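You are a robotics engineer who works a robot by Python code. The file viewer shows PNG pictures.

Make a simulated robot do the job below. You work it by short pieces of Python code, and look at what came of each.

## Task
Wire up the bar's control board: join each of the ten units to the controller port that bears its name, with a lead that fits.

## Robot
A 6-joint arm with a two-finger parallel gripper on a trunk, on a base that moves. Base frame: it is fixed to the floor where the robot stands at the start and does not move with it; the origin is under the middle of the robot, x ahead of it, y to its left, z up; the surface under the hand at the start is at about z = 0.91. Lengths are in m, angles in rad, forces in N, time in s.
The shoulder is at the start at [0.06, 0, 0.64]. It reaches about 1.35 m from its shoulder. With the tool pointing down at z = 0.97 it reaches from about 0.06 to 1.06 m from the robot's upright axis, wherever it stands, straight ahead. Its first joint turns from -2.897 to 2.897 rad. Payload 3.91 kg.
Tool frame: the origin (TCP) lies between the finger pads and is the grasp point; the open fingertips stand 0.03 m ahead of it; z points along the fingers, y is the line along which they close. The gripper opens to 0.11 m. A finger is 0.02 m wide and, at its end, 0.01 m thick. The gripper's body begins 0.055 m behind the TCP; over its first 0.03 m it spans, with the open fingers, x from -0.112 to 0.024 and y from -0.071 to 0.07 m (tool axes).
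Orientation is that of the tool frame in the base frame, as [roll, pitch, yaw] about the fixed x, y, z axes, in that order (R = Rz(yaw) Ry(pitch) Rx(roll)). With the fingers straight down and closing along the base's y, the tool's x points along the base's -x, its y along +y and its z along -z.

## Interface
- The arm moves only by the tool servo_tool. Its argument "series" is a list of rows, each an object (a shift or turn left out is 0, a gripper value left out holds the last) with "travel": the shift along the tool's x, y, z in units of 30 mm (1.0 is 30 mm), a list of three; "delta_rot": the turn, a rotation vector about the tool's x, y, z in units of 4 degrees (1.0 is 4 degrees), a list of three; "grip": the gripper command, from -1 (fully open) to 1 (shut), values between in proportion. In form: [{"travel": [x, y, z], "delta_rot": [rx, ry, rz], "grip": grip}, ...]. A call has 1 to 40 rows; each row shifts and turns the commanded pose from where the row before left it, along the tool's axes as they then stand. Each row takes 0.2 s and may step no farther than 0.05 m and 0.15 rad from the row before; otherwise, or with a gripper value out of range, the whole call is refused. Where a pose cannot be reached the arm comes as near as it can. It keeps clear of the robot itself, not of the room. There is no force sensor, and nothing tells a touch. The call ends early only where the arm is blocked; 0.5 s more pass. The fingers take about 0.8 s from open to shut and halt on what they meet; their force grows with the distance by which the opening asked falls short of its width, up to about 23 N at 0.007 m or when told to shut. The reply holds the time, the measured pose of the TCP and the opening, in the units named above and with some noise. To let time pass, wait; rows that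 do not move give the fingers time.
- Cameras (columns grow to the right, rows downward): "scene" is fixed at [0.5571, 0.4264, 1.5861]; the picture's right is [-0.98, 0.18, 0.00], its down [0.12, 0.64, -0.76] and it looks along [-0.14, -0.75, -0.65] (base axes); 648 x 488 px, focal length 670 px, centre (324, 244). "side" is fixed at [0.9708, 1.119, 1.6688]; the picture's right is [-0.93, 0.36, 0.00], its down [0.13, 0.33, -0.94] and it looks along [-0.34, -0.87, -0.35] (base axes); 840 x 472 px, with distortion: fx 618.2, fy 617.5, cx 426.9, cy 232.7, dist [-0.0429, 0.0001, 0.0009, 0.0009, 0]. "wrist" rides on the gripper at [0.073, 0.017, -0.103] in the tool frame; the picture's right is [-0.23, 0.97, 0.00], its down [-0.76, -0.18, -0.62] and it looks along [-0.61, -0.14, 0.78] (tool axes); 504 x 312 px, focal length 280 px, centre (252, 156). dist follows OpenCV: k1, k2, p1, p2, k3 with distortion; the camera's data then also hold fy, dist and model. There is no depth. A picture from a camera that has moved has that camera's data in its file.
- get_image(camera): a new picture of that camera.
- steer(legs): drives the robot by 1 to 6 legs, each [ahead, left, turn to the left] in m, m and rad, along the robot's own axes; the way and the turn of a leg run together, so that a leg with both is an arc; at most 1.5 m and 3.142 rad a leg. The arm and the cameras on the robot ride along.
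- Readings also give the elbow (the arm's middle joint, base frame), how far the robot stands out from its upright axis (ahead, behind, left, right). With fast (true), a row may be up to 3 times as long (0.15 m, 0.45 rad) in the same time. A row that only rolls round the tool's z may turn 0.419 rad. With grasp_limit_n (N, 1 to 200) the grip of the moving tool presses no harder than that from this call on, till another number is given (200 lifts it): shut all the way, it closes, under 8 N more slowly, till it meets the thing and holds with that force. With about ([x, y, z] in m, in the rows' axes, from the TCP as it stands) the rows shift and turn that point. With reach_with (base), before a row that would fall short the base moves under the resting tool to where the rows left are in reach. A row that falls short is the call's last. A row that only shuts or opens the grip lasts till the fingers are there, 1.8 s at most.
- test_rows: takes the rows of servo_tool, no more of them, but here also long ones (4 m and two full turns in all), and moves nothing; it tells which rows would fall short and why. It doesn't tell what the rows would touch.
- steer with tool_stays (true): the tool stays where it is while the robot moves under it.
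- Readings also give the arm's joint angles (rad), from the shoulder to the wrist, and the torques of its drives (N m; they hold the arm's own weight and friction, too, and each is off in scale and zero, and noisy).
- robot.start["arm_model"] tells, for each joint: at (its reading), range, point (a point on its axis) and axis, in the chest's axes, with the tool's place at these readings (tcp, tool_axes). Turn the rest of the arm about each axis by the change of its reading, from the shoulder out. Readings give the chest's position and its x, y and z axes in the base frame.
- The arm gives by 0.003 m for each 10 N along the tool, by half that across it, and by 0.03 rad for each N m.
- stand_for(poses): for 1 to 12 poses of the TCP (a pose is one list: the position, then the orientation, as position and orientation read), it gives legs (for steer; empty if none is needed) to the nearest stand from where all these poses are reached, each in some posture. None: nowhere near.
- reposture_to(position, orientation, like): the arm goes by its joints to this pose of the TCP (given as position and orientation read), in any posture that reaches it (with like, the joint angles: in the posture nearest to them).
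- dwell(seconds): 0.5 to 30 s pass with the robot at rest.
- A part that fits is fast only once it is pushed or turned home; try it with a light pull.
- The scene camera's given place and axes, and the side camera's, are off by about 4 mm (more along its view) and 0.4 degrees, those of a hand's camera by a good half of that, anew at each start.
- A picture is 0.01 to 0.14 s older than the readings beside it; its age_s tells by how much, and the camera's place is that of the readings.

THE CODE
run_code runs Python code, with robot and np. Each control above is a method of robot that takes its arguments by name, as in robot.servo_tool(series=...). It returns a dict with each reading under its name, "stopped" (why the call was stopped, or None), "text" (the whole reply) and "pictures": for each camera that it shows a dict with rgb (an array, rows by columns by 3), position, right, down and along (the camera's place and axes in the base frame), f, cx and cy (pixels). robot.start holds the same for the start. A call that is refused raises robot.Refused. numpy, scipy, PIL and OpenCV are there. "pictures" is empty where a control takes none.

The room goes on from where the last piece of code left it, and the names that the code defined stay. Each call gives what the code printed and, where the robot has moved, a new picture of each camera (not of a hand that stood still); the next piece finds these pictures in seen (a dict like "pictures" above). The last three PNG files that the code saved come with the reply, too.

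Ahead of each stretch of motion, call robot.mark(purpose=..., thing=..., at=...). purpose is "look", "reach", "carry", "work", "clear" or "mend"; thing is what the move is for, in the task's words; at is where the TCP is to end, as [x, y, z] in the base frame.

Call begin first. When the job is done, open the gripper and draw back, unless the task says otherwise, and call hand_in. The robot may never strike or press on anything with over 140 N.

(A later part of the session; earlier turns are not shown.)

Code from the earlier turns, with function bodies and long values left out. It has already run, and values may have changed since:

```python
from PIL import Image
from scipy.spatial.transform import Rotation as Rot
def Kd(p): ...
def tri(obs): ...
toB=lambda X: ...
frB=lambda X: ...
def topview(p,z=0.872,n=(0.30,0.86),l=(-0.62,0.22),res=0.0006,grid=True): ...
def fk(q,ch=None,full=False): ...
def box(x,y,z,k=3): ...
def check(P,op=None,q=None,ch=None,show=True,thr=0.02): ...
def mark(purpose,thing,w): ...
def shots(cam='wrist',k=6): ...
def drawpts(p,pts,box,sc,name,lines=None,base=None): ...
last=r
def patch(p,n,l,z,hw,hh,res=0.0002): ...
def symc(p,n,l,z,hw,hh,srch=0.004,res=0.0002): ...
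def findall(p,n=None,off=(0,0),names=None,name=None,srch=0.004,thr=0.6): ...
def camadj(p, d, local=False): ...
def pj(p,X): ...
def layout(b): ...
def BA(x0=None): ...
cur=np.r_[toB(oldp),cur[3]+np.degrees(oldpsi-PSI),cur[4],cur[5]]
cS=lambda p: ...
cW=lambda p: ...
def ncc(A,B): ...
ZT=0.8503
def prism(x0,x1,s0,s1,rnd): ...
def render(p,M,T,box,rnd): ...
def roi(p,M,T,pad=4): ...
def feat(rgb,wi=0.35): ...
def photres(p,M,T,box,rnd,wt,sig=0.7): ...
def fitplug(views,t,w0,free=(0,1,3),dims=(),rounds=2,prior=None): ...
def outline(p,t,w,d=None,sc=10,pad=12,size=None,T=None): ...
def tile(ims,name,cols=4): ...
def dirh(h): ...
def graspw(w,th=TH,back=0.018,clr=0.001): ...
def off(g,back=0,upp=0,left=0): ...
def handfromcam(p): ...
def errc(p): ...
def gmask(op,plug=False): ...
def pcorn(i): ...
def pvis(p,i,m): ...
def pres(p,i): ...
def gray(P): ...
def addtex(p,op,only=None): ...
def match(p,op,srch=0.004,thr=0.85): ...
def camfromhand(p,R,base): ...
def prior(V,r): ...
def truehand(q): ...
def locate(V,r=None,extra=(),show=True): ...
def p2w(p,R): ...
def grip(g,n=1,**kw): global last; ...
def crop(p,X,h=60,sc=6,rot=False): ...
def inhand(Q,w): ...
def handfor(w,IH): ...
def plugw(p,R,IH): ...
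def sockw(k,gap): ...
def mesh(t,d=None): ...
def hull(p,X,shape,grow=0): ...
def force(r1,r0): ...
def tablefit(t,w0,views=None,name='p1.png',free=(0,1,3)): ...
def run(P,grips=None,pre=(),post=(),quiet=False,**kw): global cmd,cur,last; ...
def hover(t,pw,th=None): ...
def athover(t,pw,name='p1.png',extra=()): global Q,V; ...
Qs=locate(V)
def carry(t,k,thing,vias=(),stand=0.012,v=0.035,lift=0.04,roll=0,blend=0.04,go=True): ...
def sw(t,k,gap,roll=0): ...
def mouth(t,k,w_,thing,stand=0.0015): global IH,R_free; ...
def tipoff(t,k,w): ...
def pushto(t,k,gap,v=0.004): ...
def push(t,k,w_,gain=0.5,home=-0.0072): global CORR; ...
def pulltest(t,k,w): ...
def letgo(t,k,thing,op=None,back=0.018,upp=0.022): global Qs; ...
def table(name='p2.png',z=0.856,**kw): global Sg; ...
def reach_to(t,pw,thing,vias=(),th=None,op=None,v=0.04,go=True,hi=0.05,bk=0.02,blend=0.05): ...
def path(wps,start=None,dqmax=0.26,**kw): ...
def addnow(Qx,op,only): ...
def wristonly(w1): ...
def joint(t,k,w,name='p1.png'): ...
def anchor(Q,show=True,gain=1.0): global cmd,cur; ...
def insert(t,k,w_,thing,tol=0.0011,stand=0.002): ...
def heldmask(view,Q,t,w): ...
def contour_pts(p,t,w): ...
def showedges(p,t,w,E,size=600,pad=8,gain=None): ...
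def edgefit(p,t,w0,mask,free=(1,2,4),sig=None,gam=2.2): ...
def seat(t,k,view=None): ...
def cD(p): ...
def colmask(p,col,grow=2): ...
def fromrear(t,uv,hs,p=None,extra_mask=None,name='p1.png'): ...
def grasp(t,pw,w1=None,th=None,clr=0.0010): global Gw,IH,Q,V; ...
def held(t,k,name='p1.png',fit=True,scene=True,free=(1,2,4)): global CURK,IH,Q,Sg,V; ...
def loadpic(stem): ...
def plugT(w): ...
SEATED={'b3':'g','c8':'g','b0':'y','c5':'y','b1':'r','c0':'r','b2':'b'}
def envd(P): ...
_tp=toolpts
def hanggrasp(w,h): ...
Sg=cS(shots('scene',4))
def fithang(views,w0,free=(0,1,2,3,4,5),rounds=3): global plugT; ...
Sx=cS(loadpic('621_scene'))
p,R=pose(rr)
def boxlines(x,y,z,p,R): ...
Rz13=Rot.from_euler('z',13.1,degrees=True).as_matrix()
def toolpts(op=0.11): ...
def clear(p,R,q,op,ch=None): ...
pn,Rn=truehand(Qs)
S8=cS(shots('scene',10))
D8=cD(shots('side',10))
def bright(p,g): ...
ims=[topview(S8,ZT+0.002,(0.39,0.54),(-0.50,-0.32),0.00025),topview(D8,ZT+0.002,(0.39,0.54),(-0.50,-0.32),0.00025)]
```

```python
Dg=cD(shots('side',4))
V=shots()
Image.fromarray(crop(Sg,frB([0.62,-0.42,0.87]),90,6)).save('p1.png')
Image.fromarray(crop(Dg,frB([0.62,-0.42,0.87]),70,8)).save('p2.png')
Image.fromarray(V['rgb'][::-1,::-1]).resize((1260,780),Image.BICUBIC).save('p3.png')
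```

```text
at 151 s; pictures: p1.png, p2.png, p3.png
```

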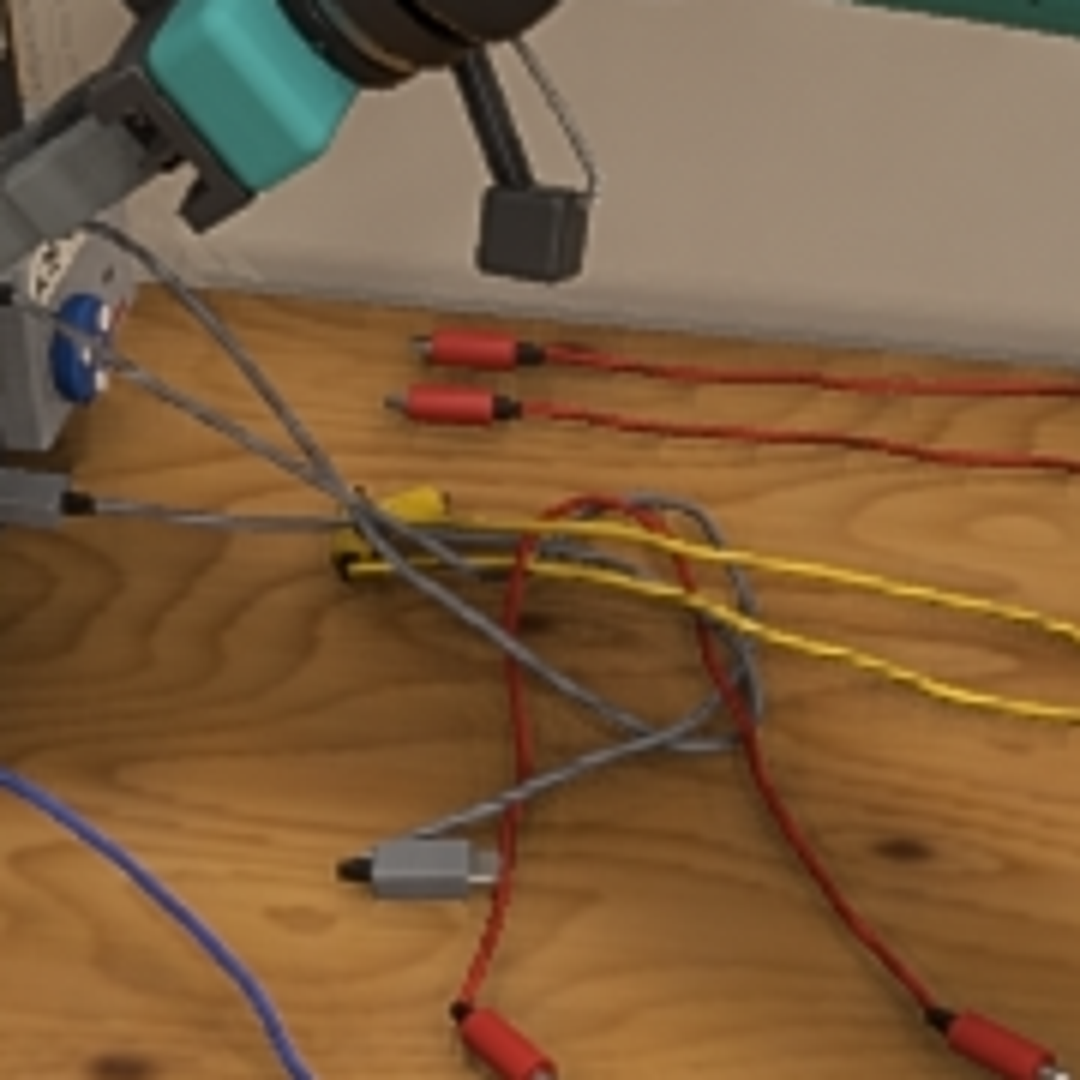

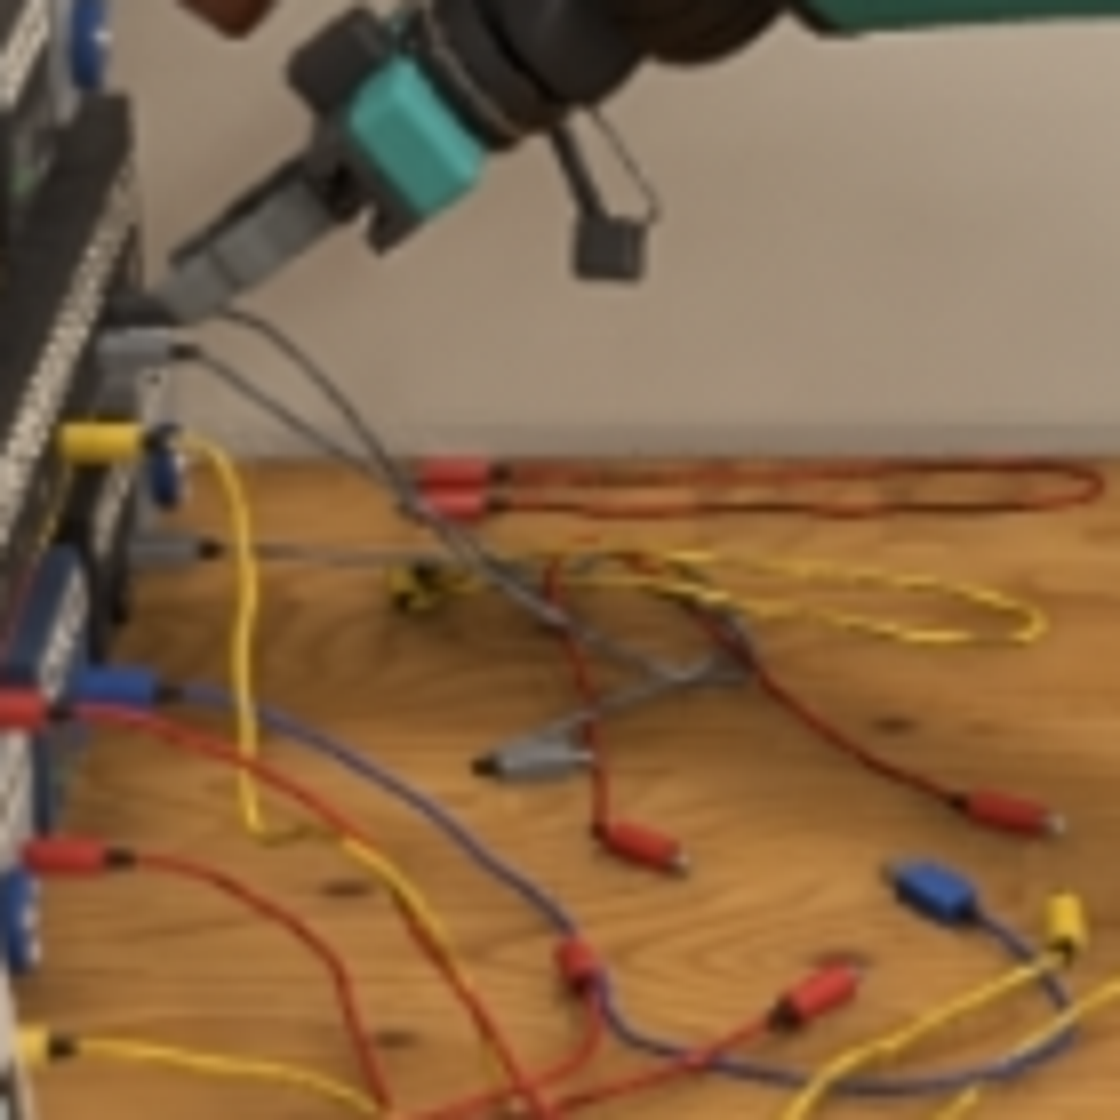

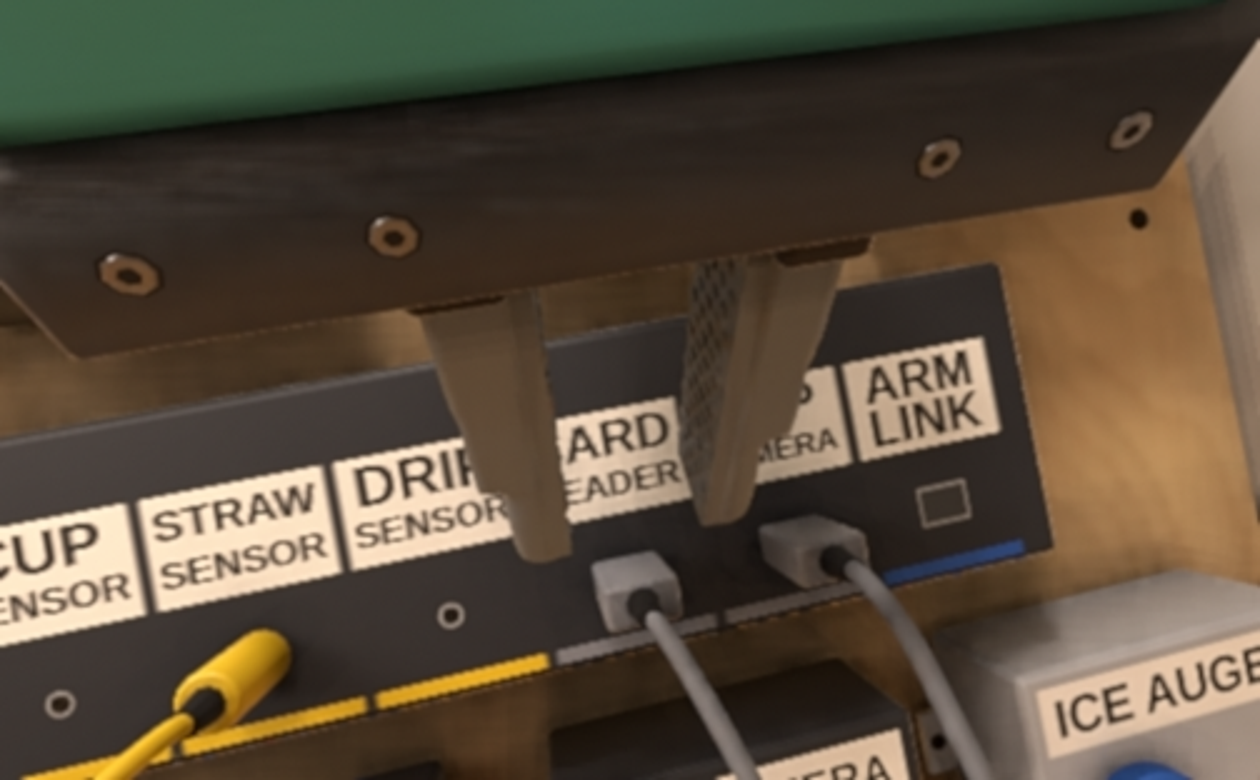

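```python
Image.fromarray(topview(Sg,0.8527,n=(0.39,0.51),l=(-0.46,-0.34),res=0.00015)).save('p1.png')
Image.fromarray(topview(Dg,0.8527,n=(0.39,0.51),l=(-0.46,-0.34),res=0.00015)).save('p2.png')
print({k:last[k] for k in last if k not in('pictures','text')})
```

```text
{'stopped': None, 't': 151.3, 'position': [0.5634, -0.5772, 1.0373], 'orientation': [3.129, 0.923, 2.769], 'opening': 0.0259, 'joint angles': [0.979, 0.052, 0.0, 1.723, 0.794, 0.709, -1.054], 'joint torques': [3.29, -31.73, 1.57, -24.49, 0.7, -0.37, -0.18], 'elbow': [0.1003, -0.0633, 1.2287], "joints allow a turn about the tool's z of": [4.014, -1.92], 'robot x, y, heading': [-0.0009, -0.0008, -0.0], 'stands out': [0.599, 0.305, 0.305, 0.651], 'chest position': [0.0612, -0.0019, 0.6396], 'chest axes': [[1.0, 0.0, -0.0023], [0.0, 1.0, 0.002], [0.0023, -0.002, 1.0]]}
at 151 s; pictures: p1.png, p2.png
```

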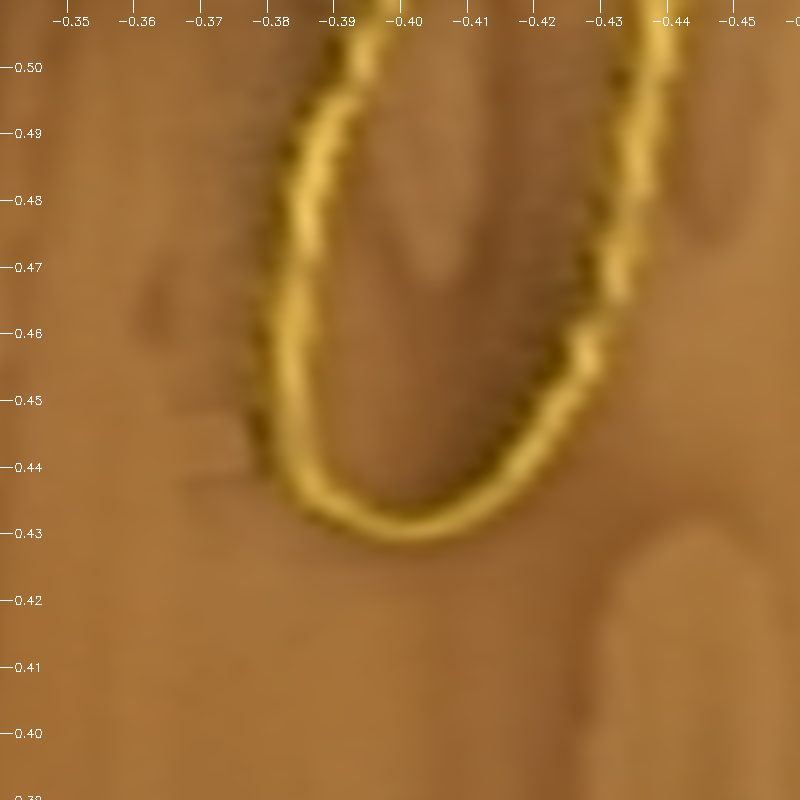

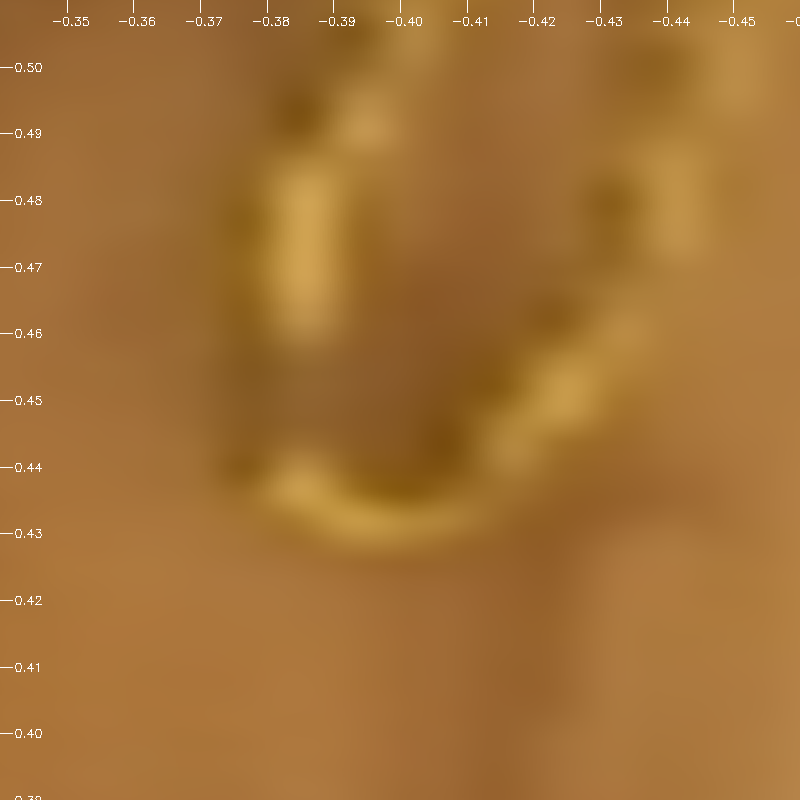

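```python
CURK=None
GA=np.array([0.4318,-0.402,ZT+0.03+0.001,-90,0,0])
P=path([[0.66,-0.345,1.055,-5,48,0],[0.47,-0.395,0.98,-75,8,0],off(GA,0,0.05),off(GA,0,0.018)],v=0.04,blend=0.06)
res=check(P,thr=0.03)
P2=path([[0.36,-0.402,0.893,-90,0,0],[0.235,-0.39,0.93,-90,0,0]],start=GA,v=0.02);check(P2,q=res[3],thr=0.03)
assert res[0]>0.05 and min([v[0] for v in res[2].values()]+[1])>0.008
mark('reach','yellow lead for DRIP SENSOR',GA);run(P)
V=shots();Q=locate(V);print(len(Q['obs']))
table()
Image.fromarray(V['rgb'][::-1,::-1]).resize((1260,780),Image.BICUBIC).save('p1.png')
```

```text
rows 19 jmargin 0.65 dq 0.18 q [ 1.21 -0.03  0.    1.92 -0.    1.25  0.73] {('fing', 'table'): (0.019, 18), ('fing', 'plugc8'): (0.0258, 0), ('fing', 'plugc7'): (0.0209, 0)}
rows 13 jmargin 0.50 dq 0.03 q [ 1.52 -0.24  0.    2.06 -0.    1.32  0.41] {('fing', 'table'): (0.0021, 0)}
t 155.7 cur [  0.4318  -0.402    0.8993 -90.       0.       0.    ] err mm [-0.1  0.3  1.1] deg [0.11 0.26 0.3 ] op 0.0259
locate: no features
0
at 156 s; pictures: scene, wrist, side, p2.png, p1.png
```

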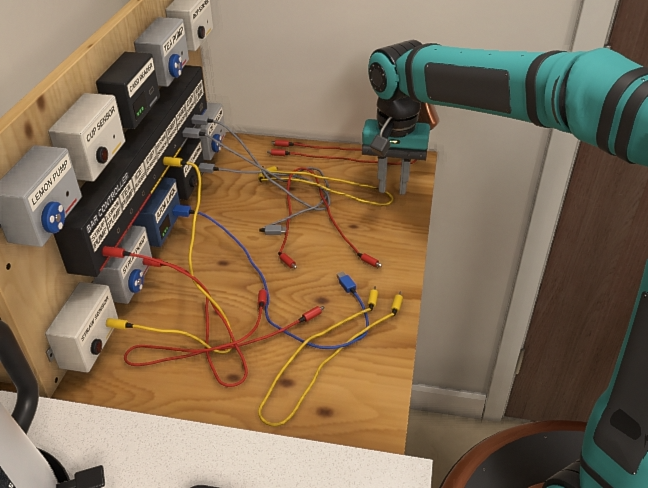

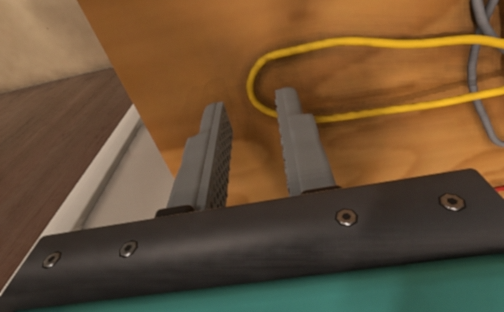

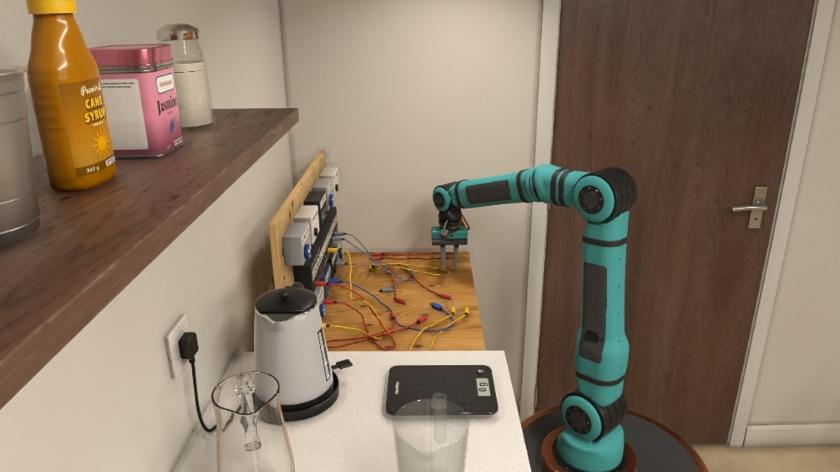

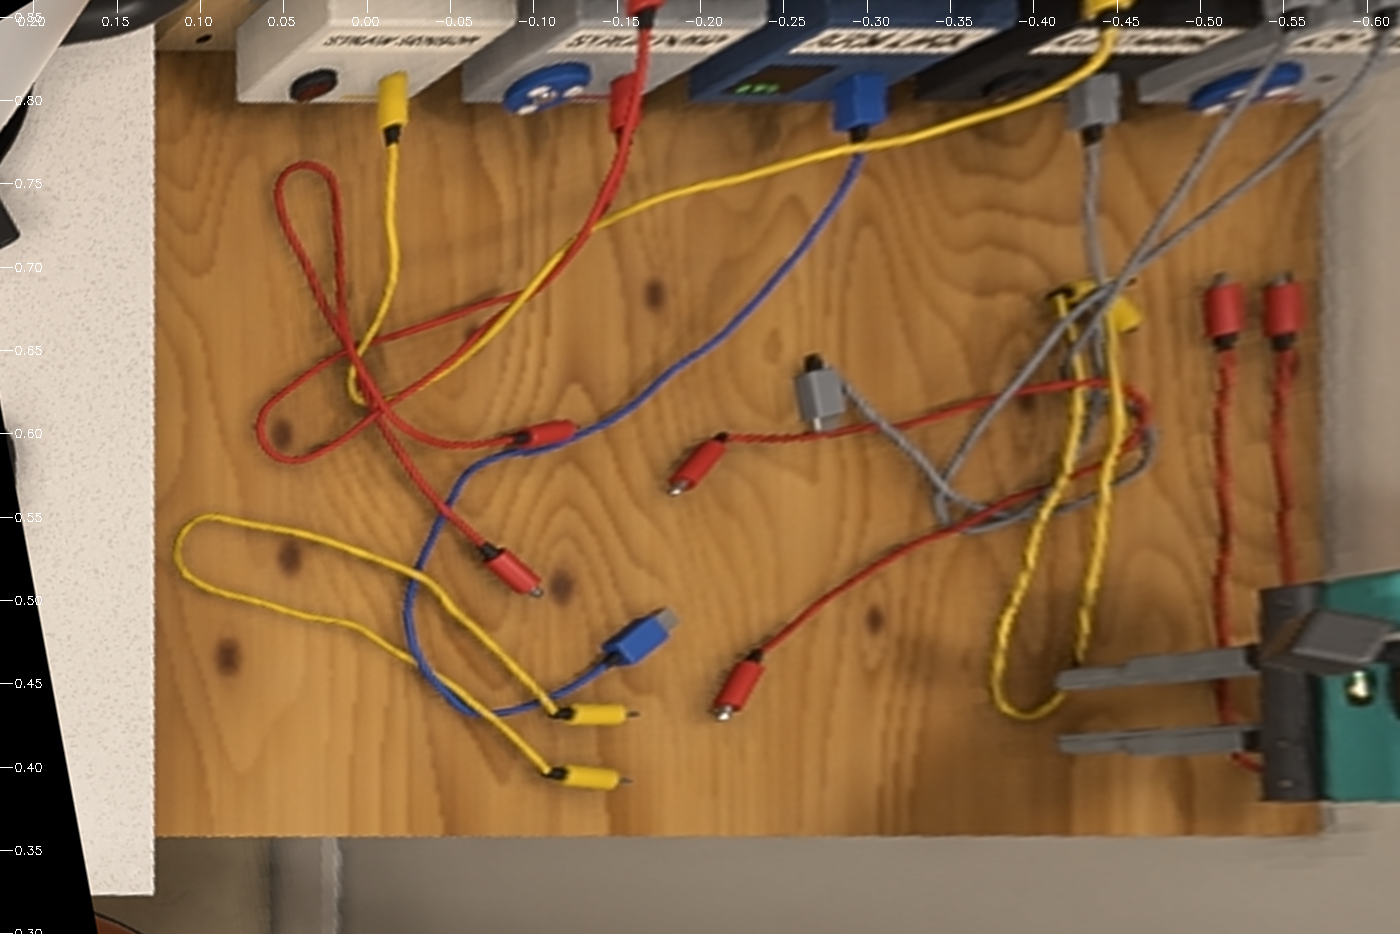

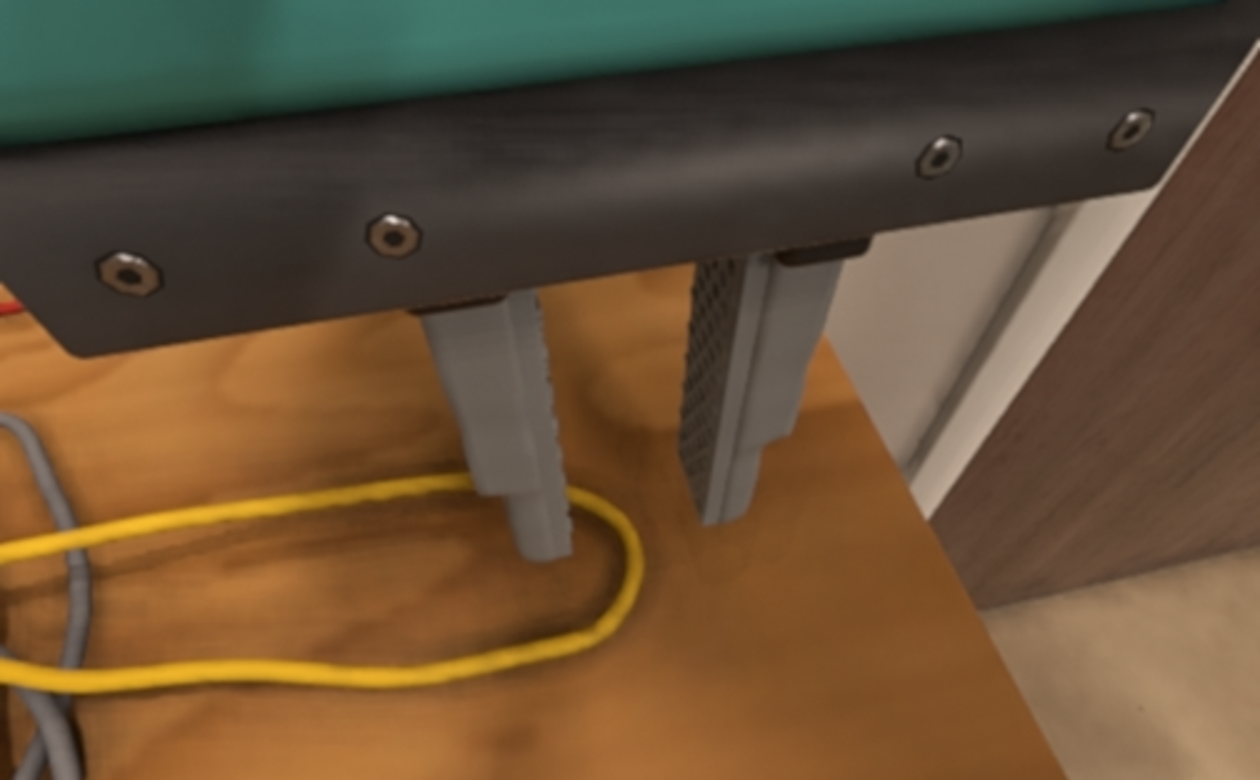

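```python
P=path([GA],v=0.012);run(P,post=[{},{'grip':1.0}])
print('opening',last['opening'])
assert 0.001<last['opening']<0.007
R0=last
mark('carry','yellow lead for DRIP SENSOR',[0.34,-0.402,0.897])
P=path([[0.40,-0.402,0.889,-90,0,0],[0.34,-0.402,0.897,-90,0,0]],v=0.015,blend=0.02);run(P)
print(force(last,R0))
table()
Image.fromarray(crop(Sg,frB([0.60,-0.42,0.87]),90,6)).save('p1.png')
```

```text
t 157.3 cur [  0.4318  -0.402    0.8813 -90.       0.       0.    ] err mm [-1.1 -0.4  1.8] deg [0.11 0.44 0.36] op 0.0035
opening 0.0035
t 159.6 cur [  0.34   -0.402   0.897 -90.      0.      0.   ] err mm [-0.2 -0.4 -0.3] deg [0.17 0.26 0.3 ] op 0.0035
[ 1.2 -4.2 -5.3]
at 160 s; pictures: scene, wrist, side, p2.png, p1.png
```

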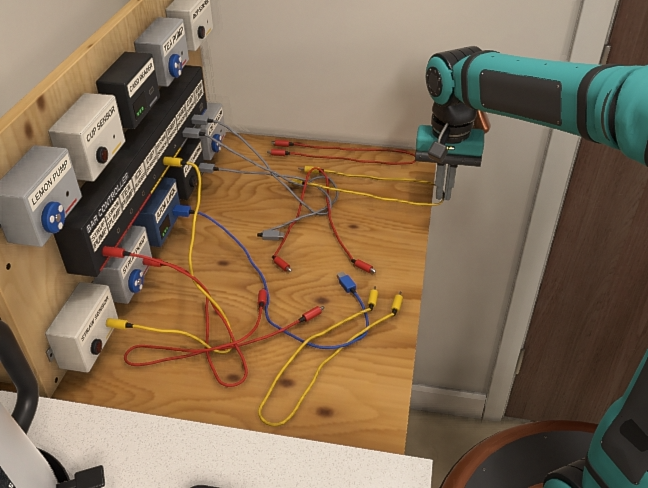

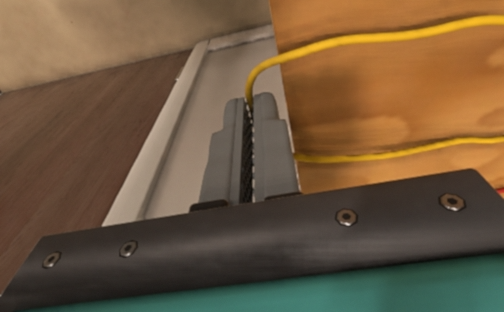

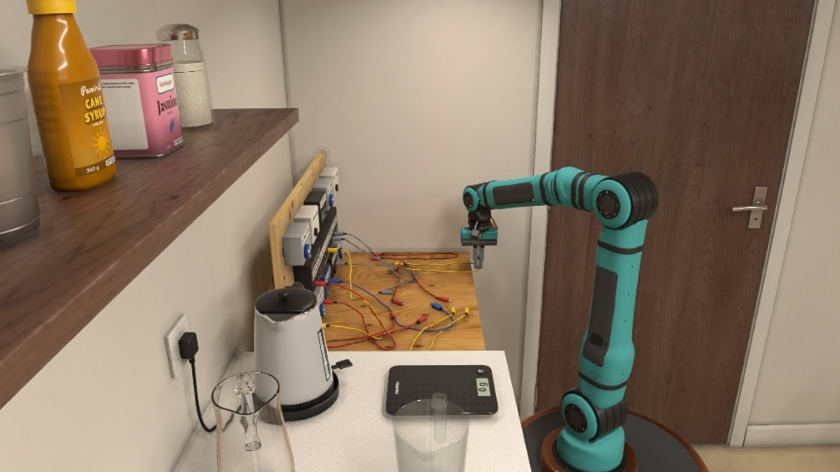

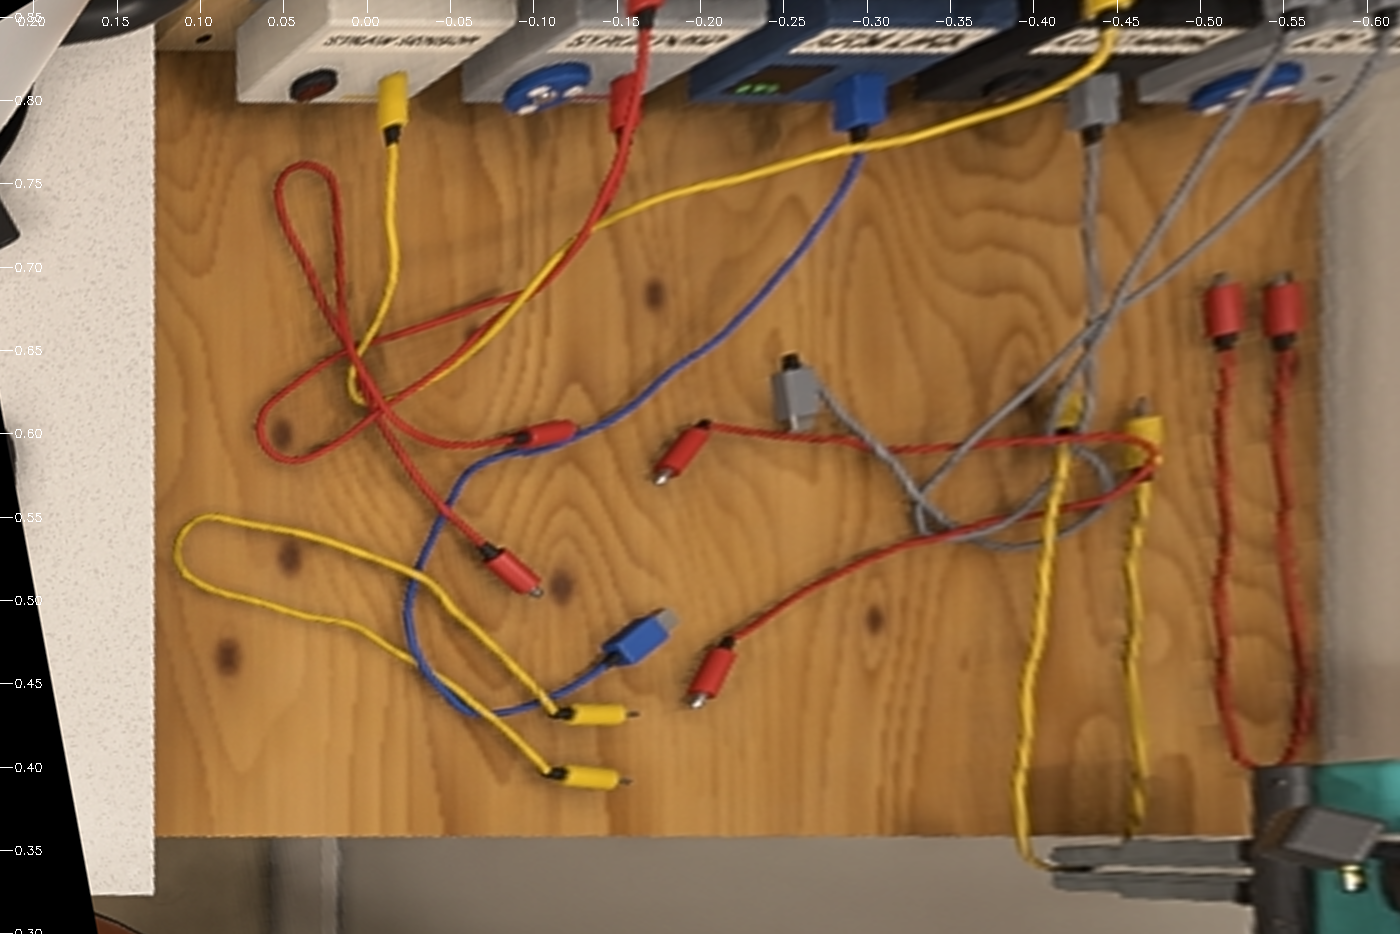

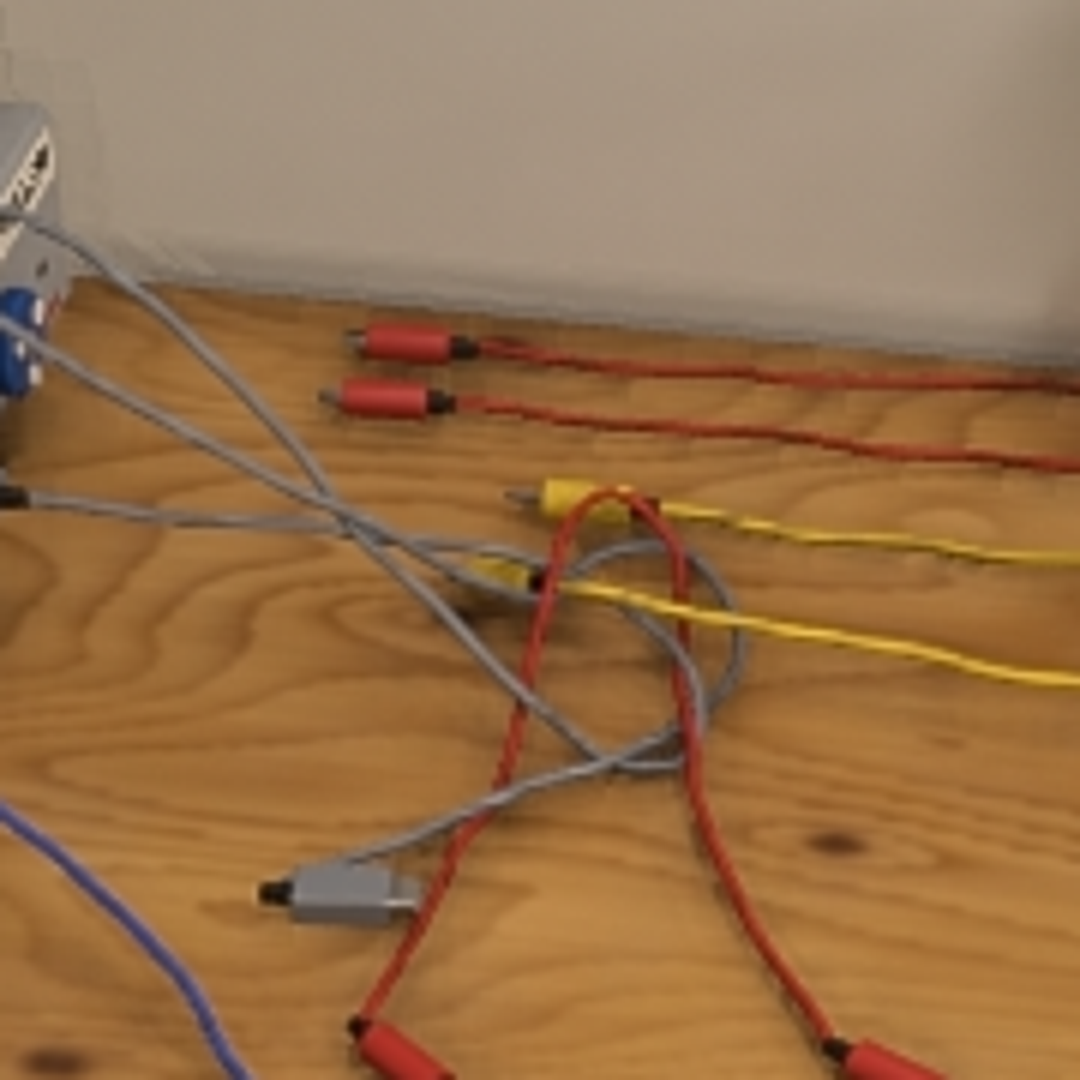

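```python
R0=last
mark('carry','yellow lead for DRIP SENSOR',[0.25,-0.402,0.905])
P=path([[0.25,-0.402,0.905,-90,0,0]],v=0.014);check(P);run(P)
print(force(last,R0))
table(n=(0.2,0.86))
Image.fromarray(crop(Sg,frB([0.55,-0.42,0.87]),90,6)).save('p1.png')
```

```text
rows 9 jmargin 0.49 dq 0.02 q [ 1.5  -0.2   0.    2.07 -0.    1.27  0.43] {('fing', 'table'): (0.0189, 0)}
t 162.0 cur [  0.25   -0.402   0.905 -90.      0.      0.   ] err mm [ 0.7 -0.9  0.8] deg [0.17 0.26 0.3 ] op 0.0035
[ 1.6 -3.7 -5.3]
at 162 s; pictures: scene, wrist, side, p2.png, p1.png
```

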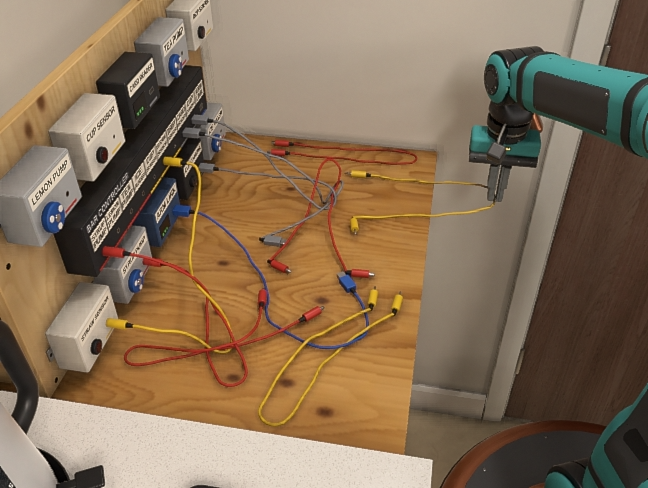

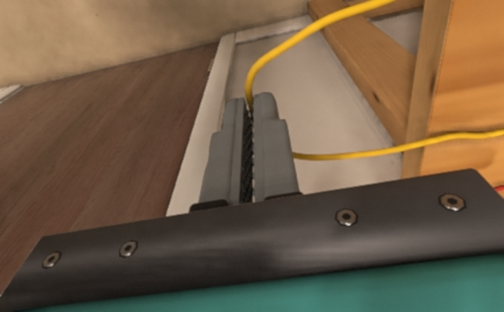

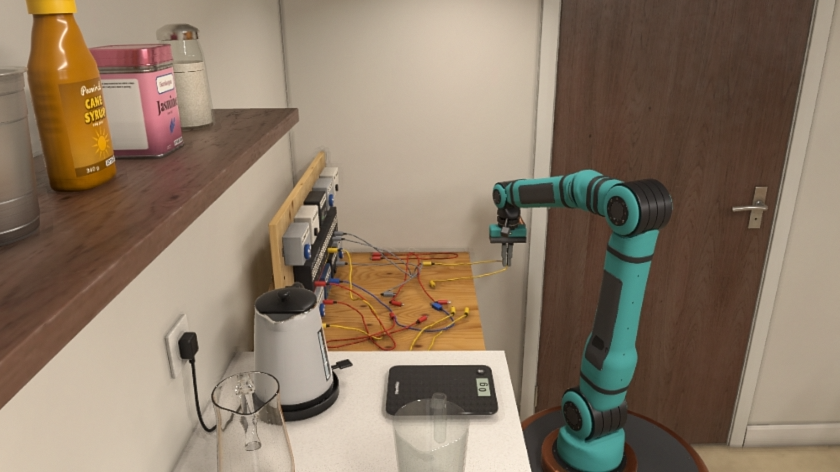

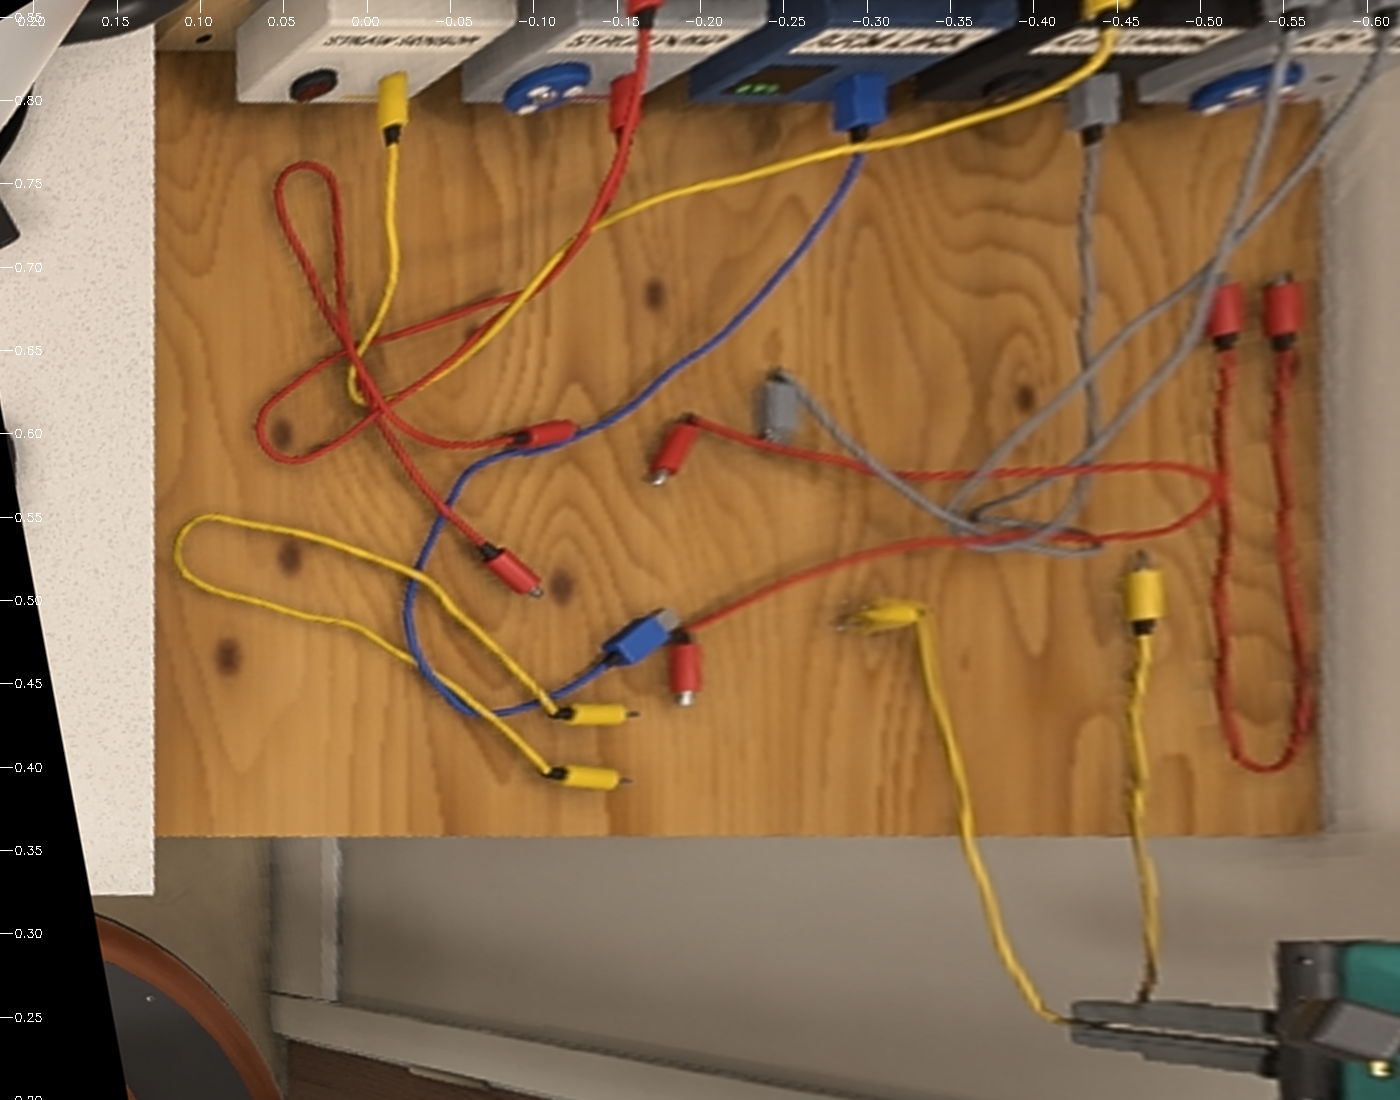

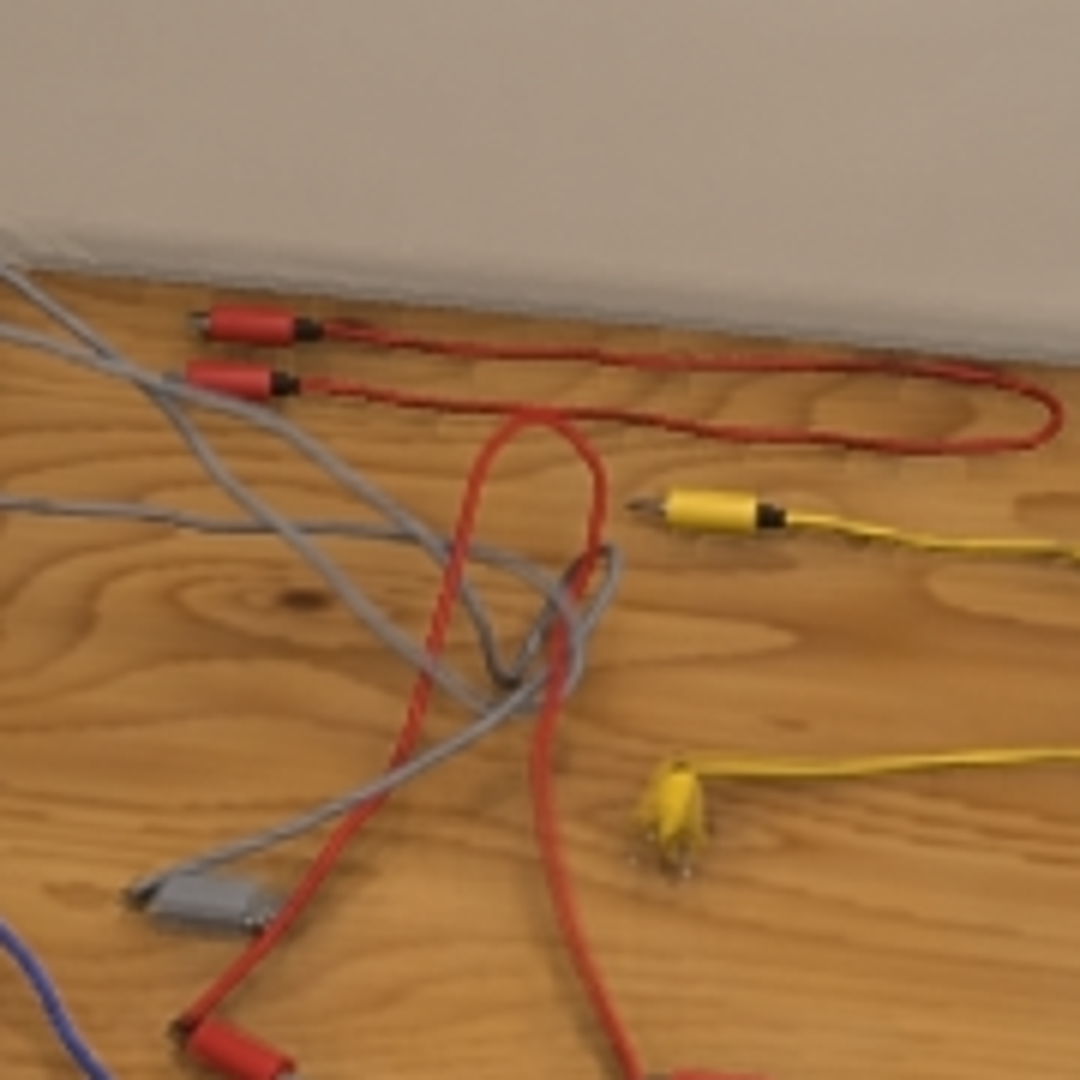

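```python
table(n=(0.2,0.86))
Dg=cD(shots('side',4))
Image.fromarray(crop(Sg,frB([0.50,-0.33,0.87]),110,5)).save('p1.png')
Image.fromarray(crop(Dg,frB([0.50,-0.33,0.87]),90,6)).save('p3.png')
```

```text
at 166 s; pictures: p2.png, p1.png, p3.png
```

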